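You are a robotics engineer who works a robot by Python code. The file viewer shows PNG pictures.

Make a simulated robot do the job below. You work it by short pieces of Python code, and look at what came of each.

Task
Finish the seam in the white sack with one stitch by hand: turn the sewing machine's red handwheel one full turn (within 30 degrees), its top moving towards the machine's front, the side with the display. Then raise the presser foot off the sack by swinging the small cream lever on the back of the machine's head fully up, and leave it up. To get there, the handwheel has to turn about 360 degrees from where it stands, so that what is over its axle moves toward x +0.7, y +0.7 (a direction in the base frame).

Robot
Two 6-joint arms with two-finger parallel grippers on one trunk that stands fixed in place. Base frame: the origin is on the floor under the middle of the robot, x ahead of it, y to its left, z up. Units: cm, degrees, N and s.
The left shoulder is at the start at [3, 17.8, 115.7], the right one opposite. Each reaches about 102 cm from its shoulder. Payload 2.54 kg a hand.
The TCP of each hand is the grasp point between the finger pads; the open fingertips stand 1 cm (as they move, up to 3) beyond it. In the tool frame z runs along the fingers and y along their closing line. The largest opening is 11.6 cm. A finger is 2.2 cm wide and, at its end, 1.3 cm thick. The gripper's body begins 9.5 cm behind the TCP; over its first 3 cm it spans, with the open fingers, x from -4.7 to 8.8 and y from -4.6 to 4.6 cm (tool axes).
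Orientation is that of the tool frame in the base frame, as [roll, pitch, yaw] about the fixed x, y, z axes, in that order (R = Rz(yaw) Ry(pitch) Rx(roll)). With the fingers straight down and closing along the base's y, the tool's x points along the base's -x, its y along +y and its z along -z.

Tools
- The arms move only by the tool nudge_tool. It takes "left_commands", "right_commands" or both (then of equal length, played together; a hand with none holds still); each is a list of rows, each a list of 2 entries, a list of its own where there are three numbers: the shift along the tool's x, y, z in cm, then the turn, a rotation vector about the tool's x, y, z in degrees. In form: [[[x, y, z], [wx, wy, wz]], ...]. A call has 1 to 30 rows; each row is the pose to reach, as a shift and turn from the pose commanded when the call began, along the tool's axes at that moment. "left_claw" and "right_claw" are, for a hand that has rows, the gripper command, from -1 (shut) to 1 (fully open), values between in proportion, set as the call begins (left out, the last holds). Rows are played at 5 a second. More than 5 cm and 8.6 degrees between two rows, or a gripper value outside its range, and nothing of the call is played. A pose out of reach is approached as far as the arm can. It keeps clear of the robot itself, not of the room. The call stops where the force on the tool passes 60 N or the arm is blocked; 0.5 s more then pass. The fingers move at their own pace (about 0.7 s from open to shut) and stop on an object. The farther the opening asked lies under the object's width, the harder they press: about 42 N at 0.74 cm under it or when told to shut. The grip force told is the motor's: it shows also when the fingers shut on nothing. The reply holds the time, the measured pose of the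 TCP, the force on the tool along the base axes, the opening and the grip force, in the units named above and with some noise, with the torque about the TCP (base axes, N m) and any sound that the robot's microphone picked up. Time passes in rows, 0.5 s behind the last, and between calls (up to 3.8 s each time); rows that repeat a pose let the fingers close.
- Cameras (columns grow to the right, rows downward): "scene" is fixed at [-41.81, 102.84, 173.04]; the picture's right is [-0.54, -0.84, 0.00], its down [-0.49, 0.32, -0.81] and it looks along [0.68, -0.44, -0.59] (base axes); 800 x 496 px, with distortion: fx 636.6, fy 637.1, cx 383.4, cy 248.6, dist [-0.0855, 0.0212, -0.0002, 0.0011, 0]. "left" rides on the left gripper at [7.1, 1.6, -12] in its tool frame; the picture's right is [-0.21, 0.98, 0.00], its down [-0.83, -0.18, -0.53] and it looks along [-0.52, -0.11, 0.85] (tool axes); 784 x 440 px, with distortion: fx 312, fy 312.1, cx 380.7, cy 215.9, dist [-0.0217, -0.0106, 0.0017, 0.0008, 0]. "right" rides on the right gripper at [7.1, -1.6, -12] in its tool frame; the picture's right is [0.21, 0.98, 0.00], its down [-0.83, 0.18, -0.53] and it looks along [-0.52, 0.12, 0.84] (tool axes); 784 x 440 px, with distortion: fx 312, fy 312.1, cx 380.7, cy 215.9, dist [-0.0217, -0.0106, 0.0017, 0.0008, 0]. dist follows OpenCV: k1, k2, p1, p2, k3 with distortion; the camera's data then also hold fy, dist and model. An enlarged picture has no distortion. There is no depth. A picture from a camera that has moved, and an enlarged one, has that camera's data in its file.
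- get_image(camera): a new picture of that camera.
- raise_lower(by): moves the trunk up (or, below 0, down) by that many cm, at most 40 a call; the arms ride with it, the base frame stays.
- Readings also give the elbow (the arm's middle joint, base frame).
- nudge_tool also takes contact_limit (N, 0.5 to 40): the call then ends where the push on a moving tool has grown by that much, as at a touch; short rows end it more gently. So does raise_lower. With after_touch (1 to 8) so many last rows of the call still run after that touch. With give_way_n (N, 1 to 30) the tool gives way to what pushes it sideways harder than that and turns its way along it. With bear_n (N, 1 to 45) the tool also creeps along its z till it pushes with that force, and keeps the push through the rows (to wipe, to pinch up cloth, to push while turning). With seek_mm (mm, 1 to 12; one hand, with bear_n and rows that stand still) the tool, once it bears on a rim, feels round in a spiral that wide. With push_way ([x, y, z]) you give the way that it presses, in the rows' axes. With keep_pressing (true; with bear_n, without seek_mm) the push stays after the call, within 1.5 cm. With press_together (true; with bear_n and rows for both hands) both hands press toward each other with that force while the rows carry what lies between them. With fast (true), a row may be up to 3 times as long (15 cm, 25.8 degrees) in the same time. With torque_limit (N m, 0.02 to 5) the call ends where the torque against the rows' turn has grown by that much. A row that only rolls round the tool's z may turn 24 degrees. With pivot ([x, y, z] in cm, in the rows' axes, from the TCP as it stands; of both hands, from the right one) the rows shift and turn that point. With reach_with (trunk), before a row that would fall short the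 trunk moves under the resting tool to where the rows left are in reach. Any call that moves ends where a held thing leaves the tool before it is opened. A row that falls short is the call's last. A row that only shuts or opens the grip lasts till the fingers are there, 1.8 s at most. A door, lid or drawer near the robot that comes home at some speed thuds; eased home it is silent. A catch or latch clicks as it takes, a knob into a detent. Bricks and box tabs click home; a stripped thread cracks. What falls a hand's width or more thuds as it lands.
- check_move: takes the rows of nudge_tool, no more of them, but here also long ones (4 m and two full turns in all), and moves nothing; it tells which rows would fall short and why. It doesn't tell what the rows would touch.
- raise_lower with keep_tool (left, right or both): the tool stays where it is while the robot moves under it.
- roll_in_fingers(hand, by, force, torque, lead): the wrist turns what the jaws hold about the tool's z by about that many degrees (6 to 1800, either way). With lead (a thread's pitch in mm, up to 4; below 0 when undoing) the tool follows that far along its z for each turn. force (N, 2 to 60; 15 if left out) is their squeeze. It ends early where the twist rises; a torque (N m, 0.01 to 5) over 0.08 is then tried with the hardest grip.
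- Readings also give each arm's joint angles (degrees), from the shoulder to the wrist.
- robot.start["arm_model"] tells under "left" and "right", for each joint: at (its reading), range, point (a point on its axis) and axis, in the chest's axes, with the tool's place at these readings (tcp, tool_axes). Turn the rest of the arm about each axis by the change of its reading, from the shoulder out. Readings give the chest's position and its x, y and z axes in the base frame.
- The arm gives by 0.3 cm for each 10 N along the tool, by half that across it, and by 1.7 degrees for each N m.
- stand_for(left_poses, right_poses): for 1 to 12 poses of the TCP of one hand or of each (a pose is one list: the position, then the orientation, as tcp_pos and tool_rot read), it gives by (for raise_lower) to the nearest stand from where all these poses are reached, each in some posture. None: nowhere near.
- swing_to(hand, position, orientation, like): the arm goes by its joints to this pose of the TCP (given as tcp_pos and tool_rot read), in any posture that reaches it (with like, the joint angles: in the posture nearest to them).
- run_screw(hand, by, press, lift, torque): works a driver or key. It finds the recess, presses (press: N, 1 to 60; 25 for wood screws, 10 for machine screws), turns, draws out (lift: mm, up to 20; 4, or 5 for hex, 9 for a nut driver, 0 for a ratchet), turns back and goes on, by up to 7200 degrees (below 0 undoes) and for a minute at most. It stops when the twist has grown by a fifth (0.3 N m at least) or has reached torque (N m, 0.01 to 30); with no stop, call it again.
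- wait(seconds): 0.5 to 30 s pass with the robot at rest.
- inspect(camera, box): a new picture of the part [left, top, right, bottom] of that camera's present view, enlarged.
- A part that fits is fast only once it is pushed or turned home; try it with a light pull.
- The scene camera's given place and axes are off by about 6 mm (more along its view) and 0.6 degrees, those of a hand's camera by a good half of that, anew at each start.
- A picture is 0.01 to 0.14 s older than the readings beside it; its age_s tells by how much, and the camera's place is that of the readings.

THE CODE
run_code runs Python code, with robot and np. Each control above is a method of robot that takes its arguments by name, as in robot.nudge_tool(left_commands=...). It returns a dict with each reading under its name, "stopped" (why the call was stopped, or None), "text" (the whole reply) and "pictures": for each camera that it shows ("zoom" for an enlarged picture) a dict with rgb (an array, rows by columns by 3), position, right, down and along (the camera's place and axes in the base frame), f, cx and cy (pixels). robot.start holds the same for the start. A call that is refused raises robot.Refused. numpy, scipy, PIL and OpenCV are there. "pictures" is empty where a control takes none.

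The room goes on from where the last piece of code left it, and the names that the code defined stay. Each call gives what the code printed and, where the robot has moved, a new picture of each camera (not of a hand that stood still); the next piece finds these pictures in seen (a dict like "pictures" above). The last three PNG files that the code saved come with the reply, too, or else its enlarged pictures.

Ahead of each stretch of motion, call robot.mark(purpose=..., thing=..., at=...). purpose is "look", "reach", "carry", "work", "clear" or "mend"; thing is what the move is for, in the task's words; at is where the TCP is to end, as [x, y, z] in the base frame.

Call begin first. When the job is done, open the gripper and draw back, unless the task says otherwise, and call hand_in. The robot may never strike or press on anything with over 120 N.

Request:
begin()

```text
The code runs in /workdir/runs/start0.
time_s: 0.0
left_tcp_pos: [14.88, 53.19, 124.37]
left_tool_rot: [179.9, 0.0, -180.0]
left_contact_force: [0.5, 0.1, -0.3]
left_torque: [-0.01, 0.0, -0.03]
left_width: 11.59
left_finger_force: 0.1
left_joint angles: [71.7, -9.0, 0.0, 92.7, 0.0, 89.9, -71.7]
left_elbow: [1.25, 12.39, 150.74]
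right_tcp_pos: [45.89, 6.96, 110.24]
right_tool_rot: [-179.8, -0.1, -179.9]
right_contact_force: [-0.8, -0.1, 0.5]
right_torque: [-0.02, 0.01, 0.0]
right_width: 11.62
right_finger_force: 0.0
right_joint angles: [-30.0, 16.6, 0.0, 116.6, 0.0, 90.0, 30.0]
right_elbow: [11.93, -12.55, 149.48]
trunk travel left (down, up): [-20.5, 33.5]
chest position: [0.14, -0.05, 115.58]
chest axes: [[1.0, 0.0, -0.0016], [0.0, 1.0, -0.0013], [0.0016, 0.0013, 1.0]]
at 0 s; pictures: scene, right, left
```

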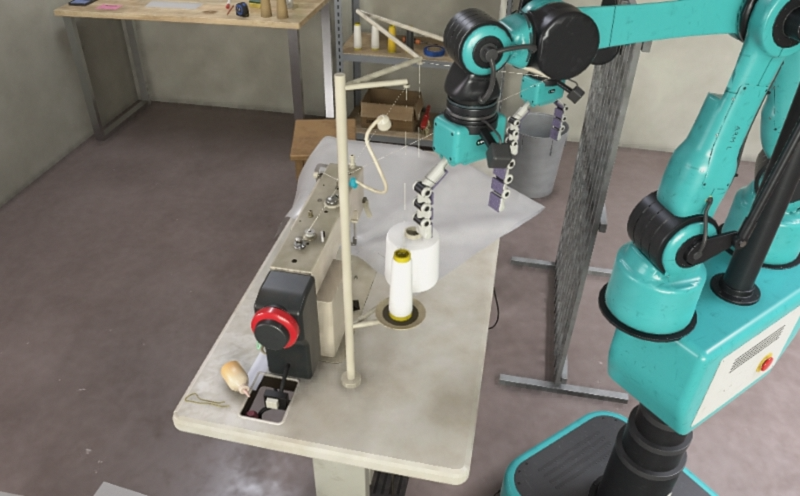

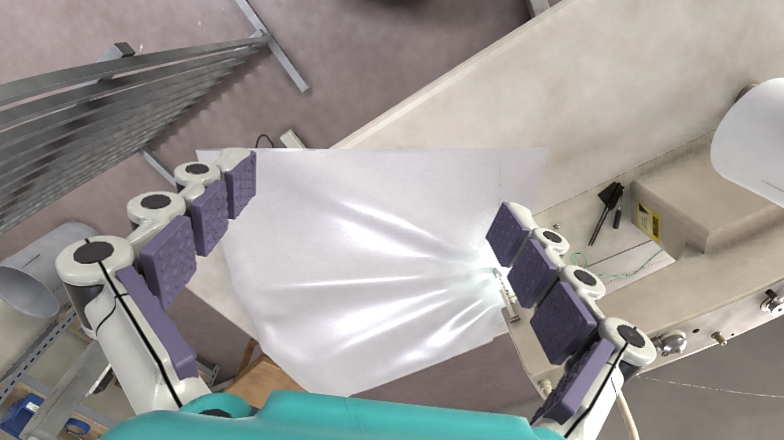

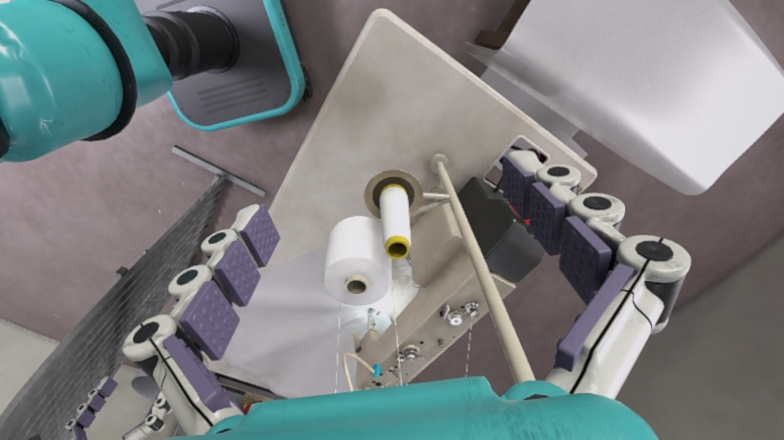

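```python
import json
from PIL import Image
s=robot.start
print(s.keys())
print(json.dumps(s['arm_model'],default=lambda o:np.array(o).tolist()))
for k,v in s['pictures'].items():
    print(k,{a:b for a,b in v.items() if a!='rgb'})
z1=robot.inspect(camera='scene',box=[220,260,360,400])
z2=robot.inspect(camera='scene',box=[280,130,420,270])
z3=robot.inspect(camera='scene',box=[160,40,560,440])
for z in (z1,z2,z3):
    print({a:b for a,b in z['pictures']['zoom'].items() if a!='rgb'}, z['pictures']['zoom']['rgb'].shape)
```

```text
dict_keys(['stopped', 'text', 'time_s', 'left_tcp_pos', 'left_tool_rot', 'left_contact_force', 'left_torque', 'left_width', 'left_finger_force', 'left_joint angles', 'left_elbow', 'right_tcp_pos', 'right_tool_rot', 'right_contact_force', 'right_torque', 'right_width', 'right_finger_force', 'right_joint angles', 'right_elbow', 'trunk travel left (down, up)', 'chest position', 'chest axes', 'pictures', 'arm_model'])
{"left": {"at": [71.72, -8.98, 0.0, 92.68, 0.02, 89.94, -71.71], "range": [[-129.0, 129.0], [-52.0, 84.0], [0.0, 0.0], [28.0, 167.0], [-164.0, 164.0], [-115.0, 115.0], [-172.0, 172.0]], "point": [[2.84, 17.68, -16.22], [2.81, 17.66, 0.16], [2.28, 16.07, 10.63], [1.03, 12.37, 35.08], [11.25, 43.33, 33.61], [14.39, 52.83, 33.63], [14.41, 52.84, 27.13]], "axis": [[-0.0016, -0.0013, 1.0], [0.0, 0.0, 0.0], [0.0, 0.0, 0.0], [0.0, 0.0, 0.0], [-0.3136, -0.9495, -0.0018], [-0.9495, 0.3136, -0.0014], [-0.0022, -0.0023, 1.0]], "slides": [false, false, false, false, false, false, false], "tcp": [14.45, 52.88, 9.13], "tool_axes": [[-1.0, -0.0001, -0.0022], [-0.0001, 1.0, 0.0023], [0.0022, 0.0023, -1.0]]}, "right": {"at": [-29.97, 16.63, 0.0, 116.56, 0.0, 89.96, 29.97], "range": [[-129.0, 129.0], [-52.0, 84.0], [0.0, 0.0], [28.0, 167.0], [-164.0, 164.0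], [-115.0, 115.0], [-172.0, 172.0]], "point": [[2.84, -17.95, -16.26], [2.81, -17.97, 0.11], [5.43, -16.47, 10.28], [11.52, -12.96, 34.01], [36.84, 1.65, 19.48], [45.5, 6.64, 19.5], [45.51, 6.65, 13.0]], "axis": [[0.0016, 0.0013, -1.0], [0.0, 0.0, 0.0], [0.0, 0.0, 0.0], [0.0, 0.0, 0.0], [0.8663, 0.4996, 0.0021], [-0.4996, 0.8663, 0.0003], [0.0023, 0.0017, -1.0]], "slides": [false, false, false, false, false, false, false], "tcp": [45.56, 6.68, -5.0], "tool_axes": [[-1.0, -0.0001, -0.0023], [0.0, 1.0, 0.0017], [0.0023, 0.0017, -1.0]]}}
scene {'position': array([-41.81, 102.84, 173.04]), 'right': array([-0.5387, -0.8425,  0.    ]), 'down': array([-0.4937,  0.3157, -0.8103]), 'along': array([ 0.6826, -0.4365, -0.5861]), 'f': 636.6, 'cx': 383.4, 'cy': 248.6, 'fy': 637.1, 'dist': array([-0.0855,  0.0212, -0.0002,  0.0011,  0.    ]), 'model': 'radial', 'age_s': 0.101}
right {'position': array([ 38.74,   5.48, 122.36]), 'right': array([-0.215 ,  0.9766, -0.0011]), 'down': array([0.8262, 0.1825, 0.5329]), 'along': array([ 0.5208,  0.1137, -0.8461]), 'f': 312.0, 'cx': 380.7, 'cy': 215.9, 'fy': 312.1, 'dist': array([-0.0217, -0.0106,  0.0017,  0.0008,  0.    ]), 'model': 'radial', 'age_s': 0.104}
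left {'position': array([  7.75,  54.84, 136.55]), 'right': array([ 0.214 ,  0.9768, -0.0013]), 'down': array([ 0.8263, -0.1804,  0.5335]), 'along': array([ 0.5209, -0.1152, -0.8457]), 'f': 312.0, 'cx': 380.7, 'cy': 215.9, 'fy': 312.1, 'dist': array([-0.0217, -0.0106,  0.0017,  0.0008,  0.    ]), 'model': 'radial', 'age_s': 0.093}
{'position': array([-41.81, 102.84, 173.04]), 'right': array([-0.5387, -0.8425,  0.    ]), 'down': array([-0.4937,  0.3157, -0.8103]), 'along': array([ 0.6826, -0.4365, -0.5861]), 'f': 2244.1, 'cx': 732.6, 'cy': -40.3, 'age_s': 0.101} (499, 800, 3)
{'position': array([-41.81, 102.84, 173.04]), 'right': array([-0.5387, -0.8425,  0.    ]), 'down': array([-0.4937,  0.3157, -0.8103]), 'along': array([ 0.6826, -0.4365, -0.5861]), 'f': 2259.4, 'cx': 519.3, 'cy': 422.9, 'age_s': 0.101} (499, 800, 3)
{'position': array([-41.81, 102.84, 173.04]), 'right': array([-0.5387, -0.8425,  0.    ]), 'down': array([-0.4937,  0.3157, -0.8103]), 'along': array([ 0.6826, -0.4365, -0.5861]), 'f': 779.5, 'cx': 429.9, 'cy': 260.3, 'age_s': 0.101} (499, 800, 3)
at 0 s; pictures: 002_zoom.png, 003_zoom.png, 004_zoom.png
```

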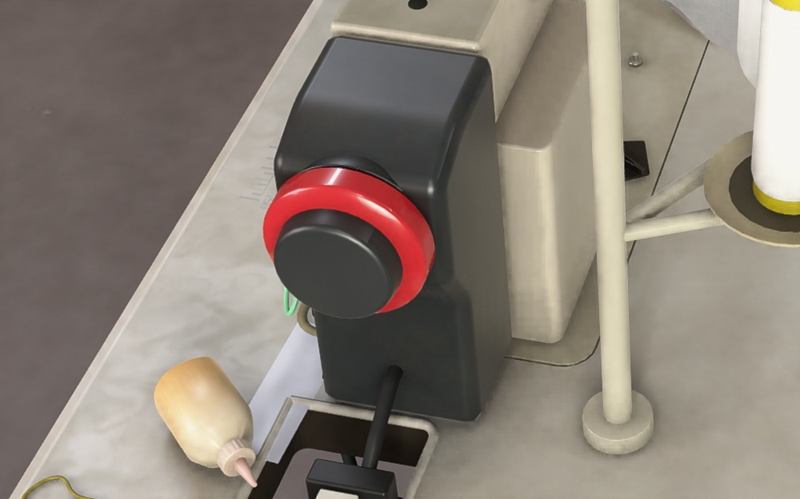

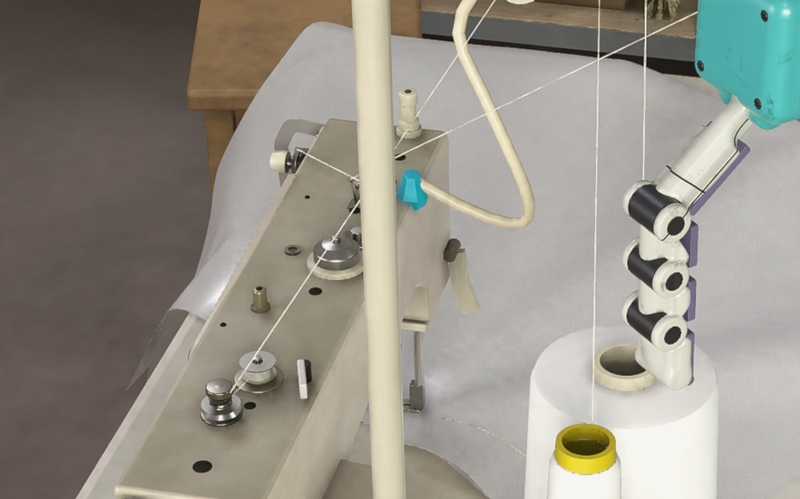

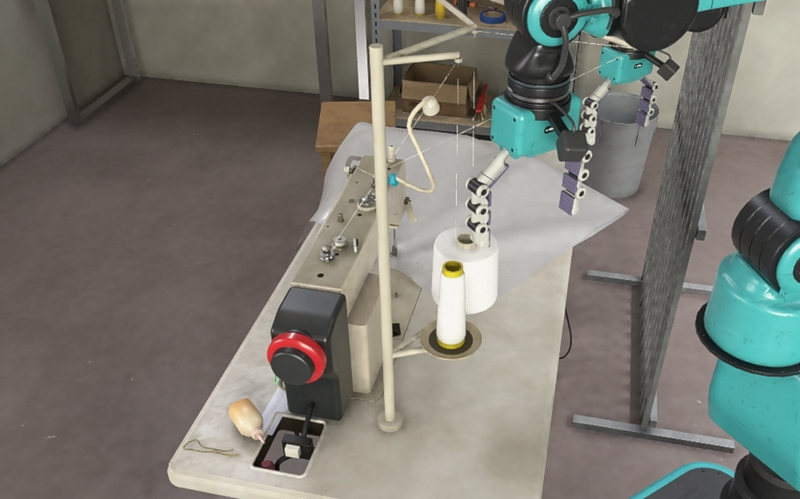

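```python
Z={}
def zoom(cam,box,name):
    r=robot.inspect(camera=cam,box=box)
    Z[name]=r['pictures']['zoom']
    print(name,Z[name]['rgb'].shape,Z[name]['f'],Z[name]['cx'],Z[name]['cy'])
    return Z[name]
Z['s1']=z1['pictures']['zoom'];Z['s2']=z2['pictures']['zoom'];Z['s3']=z3['pictures']['zoom']
zoom('left',[420,150,600,310],'l1')
zoom('left',[320,270,500,400],'l2')
zoom('right',[470,240,700,440],'r1')
```

```text
l1 (443, 784, 3) 852.5 34.4 183.5
l2 (443, 784, 3) 1050.0 292.4 -182.0
r1 (443, 784, 3) 642.1 -52.3 -49.6
at 0 s; pictures: 005_zoom.png, 006_zoom.png, 007_zoom.png
```

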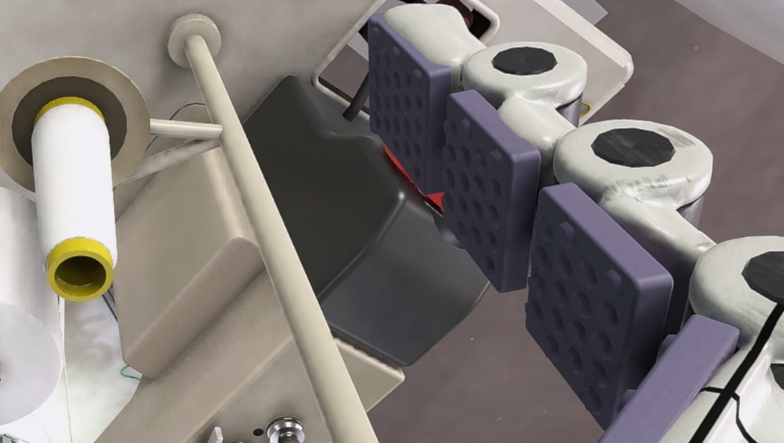

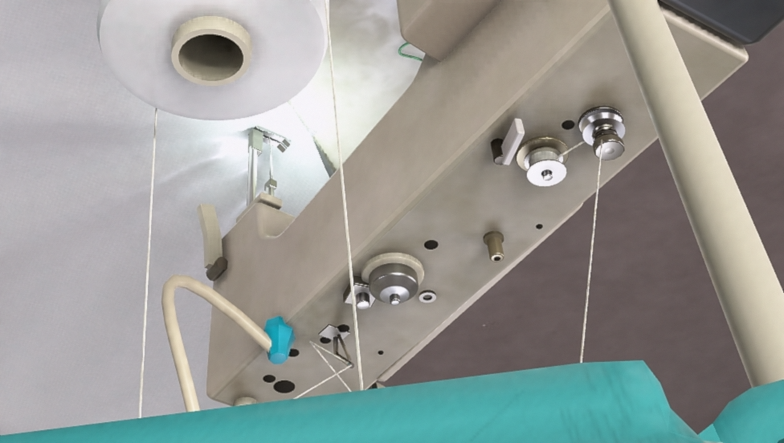

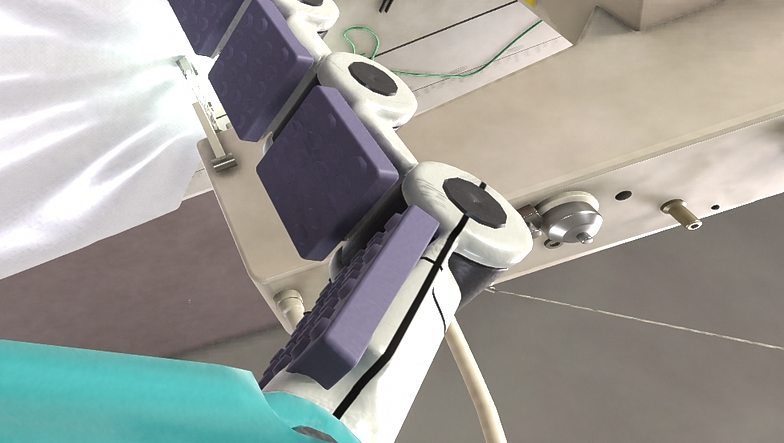

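```python
import cv2
from scipy.spatial.transform import Rotation as Rot
def ray(p,u,v):
    f=p['f'];fy=p.get('fy',f)
    if 'dist' in p:
        K=np.array([[f,0,p['cx']],[0,fy,p['cy']],[0,0,1.]])
        x,y=cv2.undistortPoints(np.array([[[u,v]]],float),K,np.array(p['dist'],float))[0,0]
    else:
        x=(u-p['cx'])/f;y=(v-p['cy'])/fy
    d=np.array(p['right'])*x+np.array(p['down'])*y+np.array(p['along'])
    return np.array(p['position'],float),d/np.linalg.norm(d)
def proj(p,P):
    P=np.atleast_2d(P)-np.array(p['position'])
    M=np.array([p['right'],p['down'],p['along']])
    c=P@M.T
    f=p['f'];fy=p.get('fy',f)
    K=np.array([[f,0,p['cx']],[0,fy,p['cy']],[0,0,1.]])
    uv,_=cv2.projectPoints(c.astype(float),np.zeros(3),np.zeros(3),K,np.array(p.get('dist',np.zeros(5)),float))
    return uv[:,0,:]
def tri(*obs):
    A=np.zeros((3,3));b=np.zeros(3);rs=[]
    for p,u,v in obs:
        if isinstance(p,str):p=Z[p]
        o,d=ray(p,u,v);M=np.eye(3)-np.outer(d,d);A+=M;b+=M@o;rs.append((o,M))
    X=np.linalg.solve(A,b)
    return np.round(X,2),[round(float(np.linalg.norm(M@(X-o))),2) for o,M in rs]
def onplane(p,u,v,n,c):
    if isinstance(p,str):p=Z[p]
    o,d=ray(p,u,v);n=np.array(n,float)
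    return o+d*(c-n@o)/(n@d)
np.set_printoptions(suppress=True,precision=2)
print('tension top',tri(('s2',337,240),('l2',396,299),('r1',587,239)))
print('hole',tri(('s2',315.5,291),('l2',431,245),('r1',624,195)))
print('brass top',tri(('s2',259,289),('l2',497,257),('r1',694,226)))
print('small hole',tri(('s2',222.5,324.5),('l2',539,227),('r1',715,207)))
print('hole2',tri(('s2',250,405),('l2',568,125)))
print('lever pivot',tri(('s2',452,250),('l2',216,269),('r1',224,163)))
print('lever tip',tri(('s2',472,312),('l2',206,206)))
print('pole base',tri(('s1',618,415),('l1',195,40)))
print('corner black',tri(('s1',433,186),('l1',403,197)))
print('corner beige',tri(('s1',333,24),('l1',403,375)))
zoom('scene',[335,170,405,250],'s4')
zoom('right',[475,260,555,340],'r2')
zoom('left',[335,305,395,365],'l3')
```

```text
tension top (array([ 63.83,  48.46, 100.36]), [0.76, 0.44, 0.38])
hole (array([61.83, 51.04, 98.57]), [0.82, 0.4, 0.46])
brass top (array([62.08, 54.66, 99.81]), [0.83, 0.46, 0.4])
small hole (array([61.7 , 57.34, 98.46]), [0.82, 0.4, 0.45])
hole2 (array([53.21, 59.77, 98.96]), [0.56, 0.56])
lever pivot (array([73.28, 34.59, 90.06]), [0.88, 0.44, 0.51])
lever tip (array([70.41, 34.69, 86.99]), [0.54, 0.54])
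pole base (array([34.33, 61.25, 78.67]), [0.5, 0.5])
corner black (array([37.99, 69.5 , 96.83]), [0.45, 0.45])
corner beige (array([50.58, 69.07, 98.53]), [0.68, 0.68])
s4 (499, 800, 3) 3967.7 483.7 490.4
r2 (443, 784, 3) 1706.0 -347.4 -241.0
l3 (443, 784, 3) 2287.9 507.9 -653.5
at 0 s; pictures: 008_zoom.png, 009_zoom.png, 010_zoom.png
```

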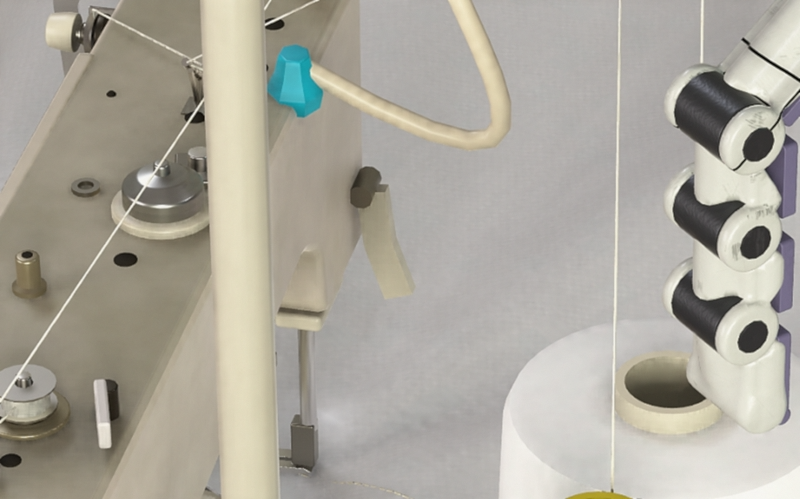

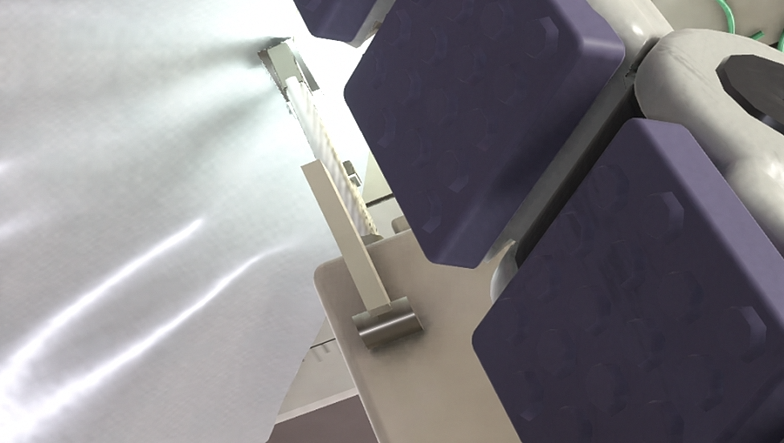

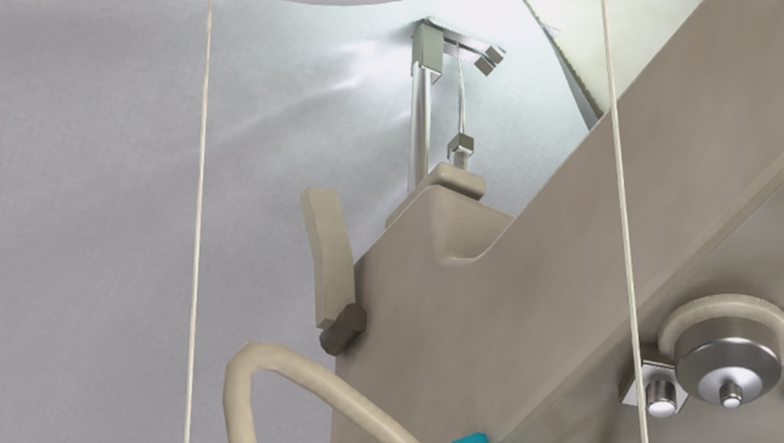

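```python
zoom('scene',[240,292,315,362],'s5')
zoom('left',[485,180,555,260],'l4')
zoom('scene',[400,130,540,250],'s6')
print('tension top',tri(('l2',396,299),('r1',587,239)))
print('hole',tri(('l2',431,245),('r1',624,195)))
print('brass top',tri(('l2',497,257),('r1',694,226)))
print('small hole',tri(('l2',539,227),('r1',715,207)))
print('lever pivot',tri(('l3',343,329),('r2',389,324)))
print('lever tip',tri(('l3',305,190),('r2',311,163)))
```

```text
s5 (499, 800, 3) 4493.8 1152.1 -306.9
l4 (443, 784, 3) 1716.6 -378.4 199.8
s6 (499, 800, 3) 2631.7 39.7 493.3
tension top (array([63.81, 48.66, 99.91]), [0.01, 0.01])
hole (array([61.75, 51.19, 98.11]), [0.06, 0.06])
brass top (array([61.99, 54.82, 99.35]), [0.01, 0.01])
small hole (array([61.58, 57.48, 98.02]), [0.04, 0.04])
lever pivot (array([73.28, 34.77, 89.49]), [0.08, 0.08])
lever tip (array([71.96, 33.43, 84.75]), [0.11, 0.11])
at 0 s; pictures: 011_zoom.png, 012_zoom.png, 013_zoom.png
```

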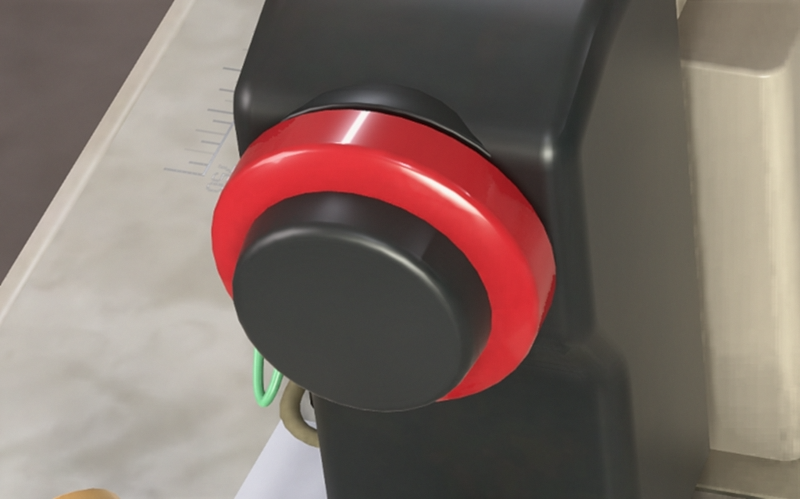

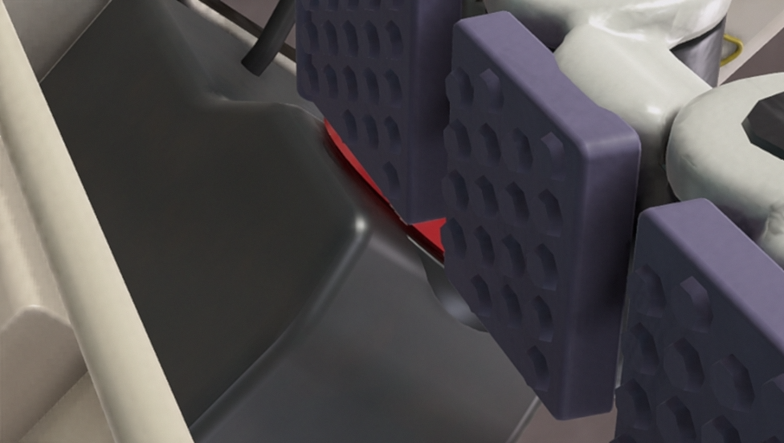

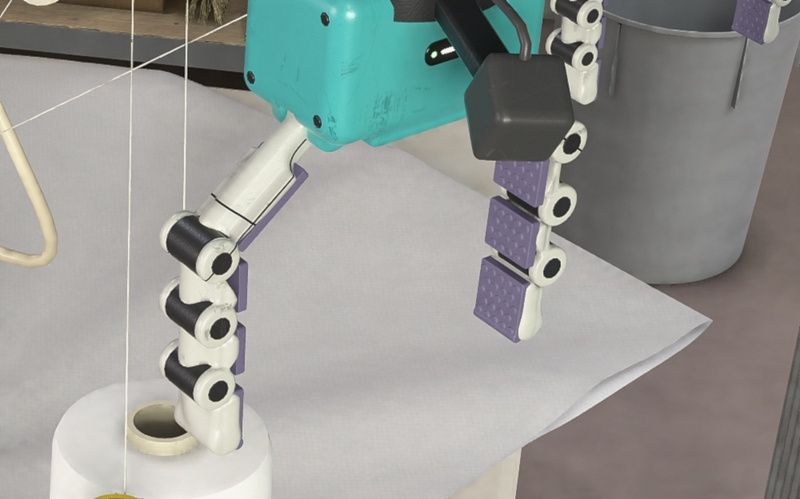

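```python
from scipy.optimize import least_squares
print(proj(Z['s6'],[[14.88+1.1,47.39,123.37],[14.88-1.1,47.39,123.37],[14.88-1.1,58.99,123.37]]))
tracks=[
[('s2',337,240),('l2',396,299),('r1',587,239)],
[('s2',315.5,291),('l2',431,245),('r1',624,195)],
[('s2',259,289),('l2',497,257),('r1',694,226)],
[('s2',222.5,324.5),('l2',539,227),('r1',715,207)],
[('s2',250,405),('l2',568,125)],
[('s2',292.5,249),('l2',428,297)],
[('s4',366,187),('l3',343,329),('r2',389,324)],
[('s5',548,152),('l4',361,222)],
[('s2',585,440),('l1',80,272)],
[('s2',626,360),('l2',211,53)],
[('s2',258,358),('l2',547,177)],
]
known=[(('s6',474,314),[14.88+1.1,47.39,123.37]),(('s6',517,341),[14.88-1.1,47.39,123.37]),(('s6',242,447),[14.88-1.1,58.99,123.37])]
def corr(p,c):
    q=dict(p);R=Rot.from_rotvec(np.radians(c[3:])).as_matrix()
    q['position']=np.array(p['position'])+c[:3]
    for k in('right','down','along'):q[k]=R@np.array(p[k])
    return q
X0=np.array([tri(*t)[0] for t in tracks])
def res(x):
    C={'s':x[:6],'l':x[6:12],'r':x[12:18]};X=x[18:].reshape(-1,3);r=[]
    for t,P in zip(tracks,X):
        for n,u,v in t:
            r+=list((proj(corr(Z[n],C[n[0]]),P)[0]-[u,v])/Z[n]['f']/0.001)
    for (n,u,v),P in known:
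        r+=list((proj(corr(Z[n],C[n[0]]),P)[0]-[u,v])/Z[n]['f']/0.002)
    r+=list(x[:6]/[.5,.5,.5,.4,.4,.4])+list(x[6:18]/.22)
    return np.array(r)
o=least_squares(res,np.r_[np.zeros(18),X0.ravel()])
print(o.x[:18].reshape(3,6),o.cost);print(o.x[18:].reshape(-1,3));print(o.fun)
CS,CL,CR=o.x[:6],o.x[6:12],o.x[12:18]
ZC={n:corr(p,{'s':CS,'l':CL,'r':CR}[n[0]]) for n,p in Z.items()}
```

```text
[[481.85 329.07]
 [523.3  357.69]
 [253.33 461.53]]
[[-0.14 -0.2   0.    0.05  0.43  0.08]
 [ 0.11 -0.07  0.13 -0.05  0.   -0.18]
 [ 0.07  0.07  0.06  0.03 -0.13  0.01]] 4.6106438784149315
[[ 63.69  48.39 100.21]
 [ 61.67  50.94  98.39]
 [ 61.92  54.55  99.65]
 [ 61.53  57.22  98.3 ]
 [ 53.58  59.53  98.15]
 [ 66.28  50.05  98.64]
 [ 73.02  34.56  89.91]
 [ 38.36  69.44  95.69]
 [ 31.68  51.52 106.22]
 [ 38.36  44.4  104.53]
 [ 55.51  57.93  99.7 ]]
[-0.86 -0.4  -0.23  0.41  0.06 -0.4   0.07  0.19 -0.21 -0.72  0.    0.52
  0.03  0.13  0.22  0.89  0.01 -0.54  0.45  0.02  0.1  -0.44 -0.04  0.32
 -0.01 -0.03 -0.   -0.01  0.06  0.27  0.01  0.11 -0.13  0.03 -0.2  -0.4
  0.02  0.27 -0.04 -0.05 -0.01 -0.03  0.47  0.47  0.12  0.19  0.21  0.24
  0.05  0.1  -0.11 -0.28 -0.02 -0.12 -0.11 -0.32 -0.46  0.01  0.34 -0.57
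 -0.28 -0.39  0.    0.14  1.08  0.19  0.51 -0.32  0.59 -0.22  0.01 -0.81
  0.33  0.33  0.26  0.16 -0.57  0.05]
at 0 s; pictures: none, as the robot has not moved
```

```python
up=[0,0,1]
def yaw(a,b):d=b-a;return np.degrees(np.arctan2(d[1],d[0]))
for n,a,b,z in [('s2',(116,488),(328,121),98.2),('l2',(746,62),(384,381),98),('s2',(272,494),(446,136),98.2),('s3',(170,462),(305,226),76),('s3',(545,476),(570,248),76),('s3',(178,472),(530,499),76)]:
    A_=onplane(ZC[n],*a,up,z);B_=onplane(ZC[n],*b,up,z);print(n,A_,B_,yaw(A_,B_))
S0={k:corr(v,{'s':CS,'l':CL,'r':CR}[k[0]]) for k,v in s['pictures'].items()}
for n,a,b,z in [('left',(368,20),(270,207),76),('left',(390,12),(592,166),76),('right',(330,148),(560,2),76),('scene',(180,418),(460,476),76),('scene',(470,465),(499,240),76)]:
    A_=onplane(S0[n],*a,up,z);B_=onplane(S0[n],*b,up,z);print(n,A_,B_,yaw(A_,B_))
print('table corner',tri((S0['left'],380,11),(S0['scene'],467,474)))
print('table corner2',tri((S0['left'],596,173),(S0['scene'],175,415)))
print('beige corner',tri((ZC['s1'],333,24),(ZC['l1'],403,375)))
print('pole base',tri((ZC['s1'],618,415),(ZC['l1'],195,40)))
print('cable entry',tri((ZC['s1'],394,372),(ZC['l4'],250,68)))
print('black front top',tri((ZC['s1'],333,39),(ZC['l1'],404,364)))
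```

```text
s2 [50.5  69.15 98.2 ] [80.33 39.91 98.2 ] -44.430094036709285
l2 [51.02 68.78 98.  ] [75.74 45.77 98.  ] -42.94704121744978
s2 [45.55 62.3  98.2 ] [74.23 34.16 98.2 ] -44.45474462382418
s3 [46.27 93.9  76.  ] [95.22 47.93 76.  ] -43.202741716569186
s3 [12.98 46.37 76.  ] [57.05  3.38 76.  ] -44.29365068064313
s3 [43.73 93.46 76.  ] [10.91 50.93 76.  ] -127.65459353592676
left [ 7.14 52.62 76.  ] [37.45 22.32 76.  ] -44.992619925705924
left [ 6.82 56.42 76.  ] [42.61 92.55 76.  ] 45.261729980808965
right [57.04  1.47 76.  ] [31.72 26.88 76.  ] 134.90356420479637
scene [44.04 93.55 76.  ] [ 5.62 56.07 76.  ] -135.71086230494453
scene [ 6.45 53.19 76.  ] [56.35  3.49 76.  ] -44.88785720712621
table corner (array([ 6.03, 54.57, 75.  ]), [0.38, 0.38])
table corner2 (array([45.04, 94.03, 75.73]), [0.35, 0.35])
beige corner (array([50.86, 68.92, 97.77]), [0.11, 0.11])
pole base (array([34.8 , 60.98, 77.1 ]), [0.05, 0.05])
cable entry (array([42.39, 71.1 , 79.57]), [0.0, 0.0])
black front top (array([50.49, 69.18, 97.14]), [0.06, 0.06])
at 0 s; pictures: none, as the robot has not moved
```

```python
F=np.array([1,1,0])/2**.5;A=np.array([-1,1,0])/2**.5;U=np.array([0,0,1.])
def M(f,a,z):return f*F+a*A+z*U
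def toM(P):P=np.array(P);return np.array([P@F,P@A,P@U])
def circ(n,pts,a):
    Q=np.array([toM(onplane(ZC[n],u,v,A,a)) for u,v in pts])[:,[0,2]]
    o=least_squares(lambda c:np.linalg.norm(Q-c[:2],axis=1)-c[2],[*Q.mean(0),3]);return o.x,np.abs(o.fun).max()
inner=[(250,147),(285,120),(330,109),(380,111),(430,125),(480,153),(520,192),(545,232),(555,275),(550,305)]
hubface=[(233,290),(240,330),(265,366),(310,396),(360,410),(400,410),(440,398),(468,345),(450,295),(410,255),(360,232),(310,225),(265,236),(241,260)]
hubbase=[(250,230),(275,205),(320,191),(370,196),(420,218),(460,252),(485,292),(492,325),(485,355)]
for a in (22,23,24):print('inner',a,circ('s5',inner,a))
for a in (24,25,26):print('hubbase',a,circ('s5',hubbase,a))
for a in (26,27,28):print('face',a,circ('s5',hubface,a))
for a in (22,22.5,23,23.5,24):
    c,_=circ('s5',inner,a)
    Q=np.array([toM(onplane(ZC['l4'],u,v,A,a)) for u,v in [(324,125),(340,154),(370,187),(400,216),(420,234),(442,252)]])[:,[0,2]]
    print(a,c,np.linalg.norm(Q-c[:2],axis=1)-c[2])
```

```text
inner 22 (array([80.79, 91.75,  4.44]), np.float64(0.043148286165797245))
inner 23 (array([80.32, 92.77,  4.39]), np.float64(0.042610571918009654))
inner 24 (array([79.85, 93.78,  4.33]), np.float64(0.042072857679910314))
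hubbase 24 (array([80.78, 91.69,  3.42]), np.float64(0.0635562680628281))
hubbase 25 (array([80.3 , 92.73,  3.37]), np.float64(0.06274398416427784))
hubbase 26 (array([79.81, 93.77,  3.33]), np.float64(0.061931700272365386))
face 26 (array([80.4 , 92.64,  3.21]), np.float64(0.11217484505280817))
face 27 (array([79.91, 93.7 ,  3.16]), np.float64(0.11070358177507877))
face 28 (array([79.41, 94.75,  3.12]), np.float64(0.1092323184868631))
22 [80.79 91.75  4.44] [-0.12 -1.3  -2.17 -2.56 -2.53 -2.37]
22.5 [80.55 92.26  4.41] [-0.19 -0.32 -0.51 -0.58 -0.56 -0.58]
23 [80.32 92.77  4.39] [0.69 1.25 1.37 1.42 1.43 1.36]
23.5 [80.08 93.27  4.36] [2.17 3.05 3.32 3.41 3.43 3.33]
24 [79.85 93.78  4.33] [3.93 4.95 5.29 5.41 5.42 5.32]
at 0 s; pictures: none, as the robot has not moved
```

```python
WF,WZ=80.5,92.4
def wheelpose(lam,phi,side=1,back=1.2,a0=23.7):
    l,p=np.radians([lam,phi])
    rad=-F*np.cos(p)+U*np.sin(p)
    w=np.cos(l)*A+np.sin(l)*rad
    z=-w;x=side*(np.cos(l)*rad-np.sin(l)*A);y=np.cross(z,x)
    return M(WF,a0,WZ)+back*w,np.array([x,y,z]).T
def rpy(R):return Rot.from_matrix(R).as_euler('xyz',degrees=True)
def P6(p,R):return [float(v) for v in list(p)+list(rpy(R))]
for lam,phis in [(0,[90]),(0,[0]),(5,[0]),(8,[0]),(15,[-30,30,90]),(20,[-30,30,90]),(25,[-30,30,90]),(25,[-60,30,120]),(20,[-60,30,120]),(30,[-60,30,120]),(20,[-45,15,75])]:
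    r=robot.stand_for(left_poses=[P6(*wheelpose(lam,p)) for p in phis])
    print(lam,phis,r['text'] if isinstance(r,dict) else r)
```

```text
code8:12: UserWarning: Gimbal lock detected. Setting third angle to zero since it is not possible to uniquely determine all angles.
  r=robot.stand_for(left_poses=[P6(*wheelpose(lam,p)) for p in phis])
0 [90] by: None
0 [0] by: None
5 [0] by: None
8 [0] by: -20.0
15 [-30, 30, 90] by: None
20 [-30, 30, 90] by: None
25 [-30, 30, 90] by: None
25 [-60, 30, 120] by: None
20 [-60, 30, 120] by: None
30 [-60, 30, 120] by: None
20 [-45, 15, 75] by: -20.0
at 0 s; pictures: scene
```

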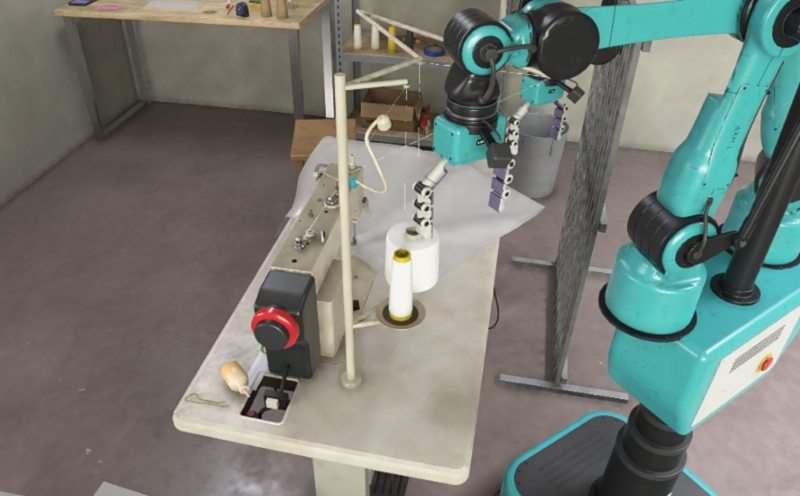

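```python
import warnings;warnings.filterwarnings('ignore')
def ik(p,R,hand='left',dz=0):
    sg=1 if hand=='left' else -1
    S=np.array([2.97,17.65 if sg>0 else -18.0,115.74+dz])
    W=p-24.5*R[:,2];d=W-S
    az=np.arctan2(d[1],d[0]);r=np.hypot(d[0],d[1])-10;h=d[2]
    L1,L2=35.36,32.64;D=np.hypot(r,h)
    if D>L1+L2:j2=j4=np.nan
    else:
        b=np.arctan2(r,h);j2=b-np.arccos((L1**2+D*D-L2**2)/(2*L1*D));j4=b+np.arccos((L2**2+D*D-L1**2)/(2*L2*D))
    e=np.array([np.cos(az),np.sin(az),0]);t=np.array([-e[1],e[0],0]);z=R[:,2]
    j6=np.arccos(z@e)
    n=np.cross(e,z);n/=np.linalg.norm(n)
    r5=np.arctan2(n@U,n@t)
    x0=np.cross(n,z)
    r7=np.arctan2(R[:,0]@n,R[:,0]@x0)
    return np.degrees([sg*az,j2,0,j4,-sg*r5,j6,-sg*r7])
def Rm(e):return Rot.from_euler('xyz',e,degrees=True).as_matrix()
for h in('left','right'):print(ik(np.array(s[h+'_tcp_pos']),Rm(s[h+'_tool_rot']),h))
for lam in (20,25,30,40,50):
  for phi in (-60,-45,-30,0,30,60,75,90,120,150):
    p,R=wheelpose(lam,phi);print(lam,phi,ik(p,R,dz=-18).round(0),(p-24.5*R[:,2]).round(1))
for uv in [(500,378),(628,398),(513,260),(610,272),(560,385),(563,265)]:print(uv,onplane(S0['scene'],*uv,up,2))
zoom('scene',[480,0,800,260],'s7')
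zoom('scene',[320,0,500,140],'s8')
```

```text
[ 71.45  -8.37   0.    93.26  -0.03  89.91 -71.45]
[-30.24  17.45   0.   116.83  -0.12  90.19  30.14]
20 -60 [ 76.  81.   0. 124. 108. 110. -52.] [20.  87.6 84.8]
20 -45 [ 77.  77.   0. 127. 105. 107. -39.] [18.7 86.4 86.2]
20 -30 [ 78.  73.   0. 128. 100. 105. -26.] [17.7 85.4 88. ]
20 0 [ 78.  66.   0. 127.  90. 103.  -0.] [16.9 84.5 92.4]
20 30 [ 78.  63.   0. 121.  80. 105.  26.] [17.7 85.4 96.8]
20 60 [ 76.  65.   0. 113.  72. 110.  52.] [ 20.   87.6 100. ]
20 75 [ 75.  68.   0. 108.  69. 114.  65.] [ 21.5  89.1 100.9]
20 90 [ 75.  73.   0. 102.  67. 118.  79.] [ 23.1  90.8 101.2]
20 120 [ 73.  nan   0.  nan  68. 126. 108.] [ 26.2  93.9 100. ]
20 150 [ 72.  nan   0.  nan  76. 134. 142.] [28.5 96.1 96.8]
25 -60 [ 76.  81.   0. 128. 112. 107. -51.] [19.9 86.3 83. ]
25 -45 [ 77.  76.   0. 131. 108. 103. -38.] [18.3 84.7 84.7]
25 -30 [ 78.  71.   0. 133. 102. 101. -25.] [17.  83.5 87. ]
25 0 [ 79.  63.   0. 131.  90.  99.  -0.] [16.  82.5 92.4]
25 30 [ 78.  59.   0. 124.  78. 101.  25.] [17.  83.5 97.8]
25 60 [ 76.  61.   0. 114.  68. 107.  51.] [ 19.9  86.3 101.8]
25 75 [ 75.  64.   0. 108.  64. 111.  64.] [ 21.7  88.2 102.9]
25 90 [ 74.  71.   0. 101.  62. 116.  77.] [ 23.7  90.2 103.3]
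25 120 [ 72.  nan   0.  nan  63. 127. 105.] [ 27.5  94.  101.8]
25 150 [ 71.  nan   0.  nan  72. 136. 139.] [30.3 96.8 97.8]
30 -60 [ 76.  81.   0. 132. 116. 103. -50.] [19.9 84.9 81.3]
30 -45 [ 77.  75.   0. 136. 111.  99. -37.] [18.  83.  83.3]
30 -30 [ 78.  70.   0. 137. 105.  96. -25.] [16.6 81.5 86. ]
30 0 [ 79.  60.   0. 135.  90.  94.  -0.] [15.3 80.3 92.4]
30 30 [ 78.  55.   0. 126.  75.  96.  25.] [16.6 81.5 98.8]
30 60 [ 76.  57.   0. 114.  64. 103.  50.] [ 19.9  84.9 103.5]
30 75 [ 75.  61.   0. 108.  59. 108.  62.] [ 22.1  87.1 104.8]
30 90 [ 73.  68.   0. 100.  57. 114.  75.] [ 24.4  89.4 105.2]
30 120 [ 71.  nan   0.  nan  57. 127. 102.] [ 29.   94.  103.5]
30 150 [ 70.  nan   0.  nan  68. 139. 136.] [32.3 97.3 98.8]
40 -60 [ 75.  82.   0. 139. 124.  96. -49.] [20.4 81.8 78.1]
40 -45 [ 76.  75.   0. 144. 117.  91. -37.] [18.  79.3 80.7]
40 -30 [ 78.  68.   0. 145. 109.  87. -25.] [16.1 77.5 84.1]
40 0 [ 79.  55.   0. 141.  90.  84.  -0.] [14.6 75.9 92.4]
40 30 [ 78.  48.   0. 130.  71.  87.  25.] [ 16.1  77.5 100.7]
40 60 [ 75.  50.   0. 115.  56.  96.  49.] [ 20.4  81.8 106.7]
40 75 [ 73.  55.   0. 108.  51. 102.  61.] [ 23.2  84.6 108.4]
40 90 [ 72.  63.   0.  99.  47. 110.  72.] [ 26.2  87.6 108.9]
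40 120 [ 69.  nan   0.  nan  46. 127.  96.] [ 32.1  93.4 106.7]
40 150 [ 67.  nan   0.  nan  57. 144. 129.] [ 36.4  97.7 100.7]
50 -60 [ 73.  83.   0. 146. 132.  88. -50.] [21.5 78.4 75.4]
50 -45 [ 75.  75.   0. 151. 123.  81. -38.] [18.6 75.5 78.5]
50 -30 [ 76.  67.   0. 153. 113.  77. -26.] [16.4 73.3 82.6]
50 0 [ 78.  51.   0. 148.  90.  73.  -0.] [14.6 71.4 92.4]
50 30 [ 76.  41.   0. 133.  67.  77.  26.] [ 16.4  73.3 102.2]
50 60 [ 73.  43.   0. 116.  48.  88.  50.] [ 21.5  78.4 109.4]
50 75 [ 71.  49.   0. 107.  42.  96.  61.] [ 24.9  81.8 111.4]
50 90 [ 69.  58.   0.  98.  37. 105.  71.] [ 28.5  85.4 112.1]
50 120 [ 66.  nan   0.  nan  35. 126.  91.] [ 35.4  92.3 109.4]
50 150 [ 65.  nan   0.  nan  45. 147. 119.] [ 40.5  97.4 102.2]
(500, 378) [ 66.11 -16.35   2.  ]
(628, 398) [ 34.47 -47.92   2.  ]
(513, 260) [116.25 -67.29   2.  ]
(610, 272) [ 86.78 -97.62   2.  ]
(560, 385) [ 51.95 -32.14   2.  ]
(563, 265) [101.57 -83.65   2.  ]
s7 (499, 800, 3) 1170.2 -5.5 477.3
s8 (499, 800, 3) 2215.3 306.3 877.6
at 0 s; pictures: 026_zoom.png, 027_zoom.png
```

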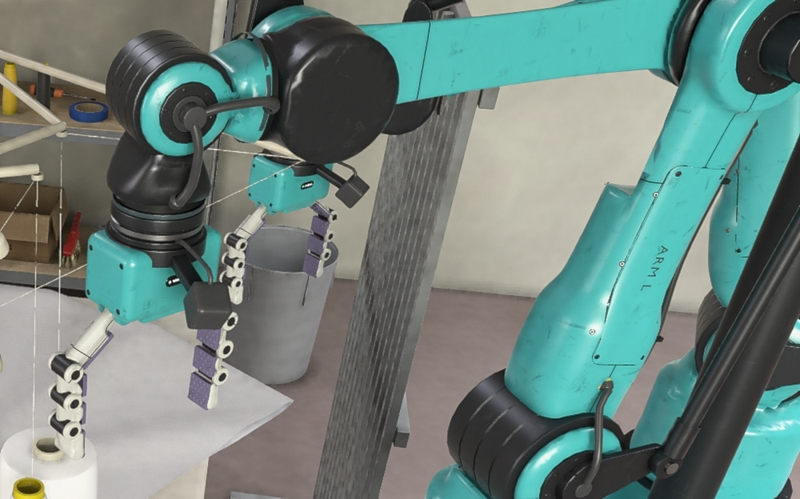

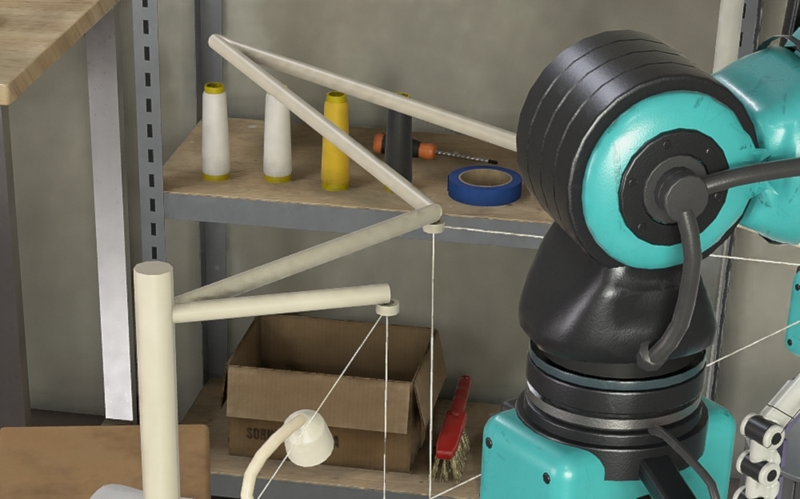

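```python
def cz(n):return corr(Z[n],{'s':CS,'l':CL,'r':CR}[n[0]])
zoom('scene',[490,45,570,105],'s9')
zoom('left',[360,360,420,400],'l5')
for n in Z:ZC[n]=cz(n)
o1,d1=ray(ZC['l2'],350,366);_,d2=ray(ZC['l2'],300,397);n=np.cross(d1,d2)
print('eyelet3',onplane(ZC['s7'],302,160,n,n@o1))
print('guide',tri((ZC['l2'],350,366),(ZC['s2'],360,180)))
for uv,xy in [((153,268),(34.8,61)),((387,308),(31.7,51.5)),((433,228),(38.4,44.4))]:
    o_,d_=ray(ZC['s8'],*uv);t=(np.array(xy)-o_[:2])@d_[:2]/(d_[:2]@d_[:2]);print(o_+t*d_)
for z in (145,140,135,130,125,120):print(z,onplane(ZC['s7'],302,160,up,z),onplane(ZC['s8'],215,41,up,z))
print('lamp bend',tri((ZC['l2'],172,284),(ZC['s2'],526,218)))
print('lamp base',tri((ZC['l2'],279,355),(ZC['s2'],412,173)))
```

```text
s9 (499, 800, 3) 5114.9 -791.5 1659.4
l5 (443, 784, 3) 3403.7 290.8 -1576.1
eyelet3 [ 20.66  33.6  138.42]
guide (array([ 66.27,  45.12, 102.19]), [0.09, 0.09])
[ 34.78  60.97 139.78]
[ 31.7   51.5  137.12]
[ 38.41  44.41 137.14]
145 [  8.76  46.72 145.  ] [ 44.9   51.93 145.  ]
140 [ 17.81  36.74 140.  ] [ 60.38  42.89 140.  ]
135 [ 26.85  26.77 135.  ] [ 75.87  33.85 135.  ]
130 [ 35.89  16.8  130.  ] [ 91.35  24.8  130.  ]
125 [ 44.94   6.83 125.  ] [106.84  15.76 125.  ]
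120 [ 53.98  -3.15 120.  ] [122.32   6.72 120.  ]
lamp bend (array([63.06, 34.89, 97.7 ]), [0.02, 0.02])
lamp base (array([ 67.74,  40.54, 100.33]), [0.11, 0.11])
at 0 s; pictures: 028_zoom.png, 029_zoom.png
```

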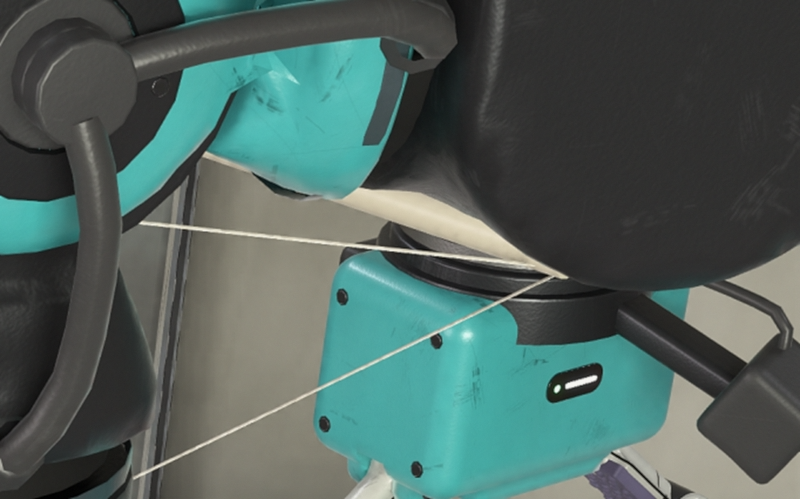

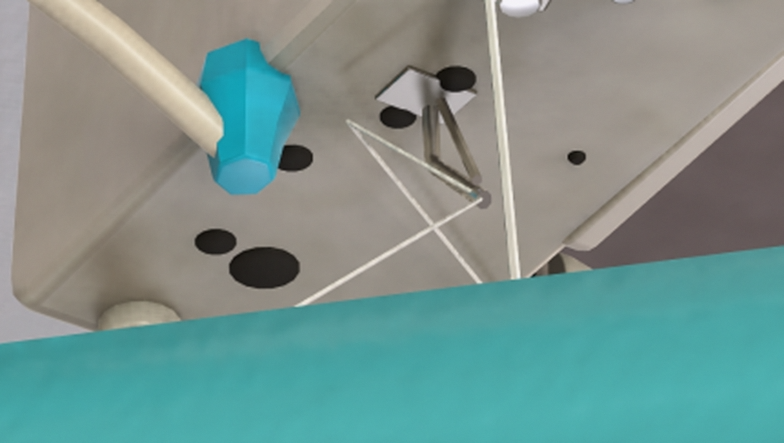

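```python
from scipy.spatial.transform import Slerp
CMD={h:(np.array(s[h+'_tcp_pos']),Rm(s[h+'_tool_rot'])) for h in('left','right')}
def rows_for(h,poses):
    p0,R0=CMD[h]
    return [[[float(v) for v in R0.T@(p-p0)],[float(v) for v in np.degrees(Rot.from_matrix(R0.T@R).as_rotvec())]] for p,R in poses]
def meas(r,h):return np.array(r[h+'_tcp_pos']),Rm(r[h+'_tool_rot'])
def show(r,h):
    p,R=meas(r,h)
    print(h,'stopped',r['stopped'],'| fAz',toM(p),'err',toM(p-CMD[h][0]),toM(np.degrees(Rot.from_matrix(R@CMD[h][1].T).as_rotvec())),'| F',toM(r[h+'_contact_force']),'T',toM(r[h+'_torque']),'w',r[h+'_width'],r[h+'_finger_force'],'j',r[h+'_joint angles'],'trunk',r['trunk travel left (down, up)'])
def claw(w):return float(np.clip(2*w/11.6-1,-1,1))
def go(h,poses,w=None,**kw):
    a={h+'_commands':rows_for(h,poses)}
    if w is not None:a[h+'_claw']=claw(w)
    r=robot.nudge_tool(**a,**kw)
    CMD[h]=poses[-1] if not r['stopped'] else meas(r,h)
    show(r,h);return r
def ease(n,k=0.25):
    t=(np.arange(n)+.5)/n;v=np.minimum(1,np.minimum(t,1-t)/k);return np.cumsum(v)/v.sum()
def bez(pts,t):
    pts=[np.array(p,float) for p in pts]
    while len(pts)>1:pts=[(1-t)*a+t*b for a,b in zip(pts,pts[1:])]
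    return pts[0]
def path(P0,P1,n,via=()):
    sl=Slerp([0,1],Rot.from_matrix([P0[1],P1[1]]))
    return [(bez([P0[0],*via,P1[0]],t),sl(min(t,1)).as_matrix()) for t in ease(n)]
LAM=25
pre=wheelpose(LAM,-45,back=6.5)
st=(CMD['left'][0]-[0,0,20],CMD['left'][1])
pp=path(st,pre,20,via=[M(62,35,99)])
for p,R in pp:
    pts=[p+R@np.array(v) for v in [(0,7.2,2),(0,-7.2,2),(0,9,-3),(0,-9,-3),(9.5,1.6,-12),(-4.7,4.6,-9.5),(-4.7,-4.6,-9.5)]]
    print(toM(p).round(1),ik(p,R,dz=-20).round(0),'pole',round(min(np.hypot(q[0]-34.8,q[1]-61) for q in pts),1),'cone',round(min(np.hypot(q[0]-31.7,q[1]-51.5) for q in pts),1),'zmin',round(min(q[2] for q in pts),1))
print(robot.stand_for(left_poses=[P6(*pre)]+[P6(*wheelpose(LAM,p)) for p in(-45,0,45,75,78)])['text'])
```

```text
[ 48.3  27.2 104.3] [ 72.  -8.   0.  93.   1.  90. -72.] pole 15.5 cone 12.4 zmin 102.3
[ 48.9  27.5 104.1] [ 73.  -6.   0.  94.   3.  91. -73.] pole 15.5 cone 12.4 zmin 101.9
[ 49.8  28.  103.7] [ 75.  -4.   0.  95.   6.  92. -74.] pole 15.6 cone 12.4 zmin 101.2
[ 51.1  28.6 103.2] [ 78.   0.   0.  97.  10.  95. -76.] pole 15.9 cone 12.7 zmin 100.4
[ 52.8  29.4 102.5] [ 80.   5.   0.  99.  16.  98. -77.] pole 16.5 cone 13.5 zmin 99.2
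[ 54.8  30.1 101.7] [ 83.  11.   0. 102.  22. 102. -77.] pole 16.4 cone 13.5 zmin 98.0
[ 56.7  30.6 100.9] [ 85.  17.   0. 104.  29. 105. -76.] pole 16.3 cone 12.7 zmin 96.7
[ 58.7  31.1 100. ] [ 86.  22.   0. 107.  35. 109. -75.] pole 15.2 cone 12.3 zmin 95.5
[60.7 31.4 99.1] [ 87.  28.   0. 110.  42. 112. -72.] pole 13.7 cone 12.1 zmin 94.3
[62.7 31.7 98.2] [ 88.  34.   0. 112.  50. 115. -68.] pole 12.2 cone 12.3 zmin 93.2
[64.7 31.8 97.3] [ 88.  40.   0. 115.  57. 116. -64.] pole 11.0 cone 12.7 zmin 92.1
[66.8 31.8 96.3] [ 88.  46.   0. 118.  65. 117. -60.] pole 10.0 cone 13.5 zmin 91.0
[68.9 31.6 95.3] [ 87.  51.   0. 120.  73. 118. -55.] pole 9.3 cone 14.5 zmin 90.0
[71.  31.4 94.3] [ 87.  57.   0. 122.  82. 117. -50.] pole 9.1 cone 15.6 zmin 88.0
[73.1 31.  93.2] [ 85.  63.   0. 125.  90. 115. -45.] pole 9.2 cone 16.9 zmin 85.4
[75.1 30.6 92.2] [ 84.  68.   0. 126.  97. 113. -42.] pole 9.7 cone 18.2 zmin 83.3
[76.6 30.2 91.5] [ 83.  72.   0. 127. 102. 110. -39.] pole 10.3 cone 19.2 zmin 81.6
[77.7 29.9 90.9] [ 82.  75.   0. 128. 105. 109. -38.] pole 10.8 cone 19.9 zmin 80.5
[78.3 29.7 90.6] [ 81.  77.   0. 128. 108. 107. -37.] pole 11.1 cone 20.4 zmin 79.9
[78.6 29.6 90.5] [ 81.  78.   0. 128. 108. 107. -37.] pole 11.2 cone 20.5 zmin 79.7
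by: -20.0
at 0 s; pictures: scene
```

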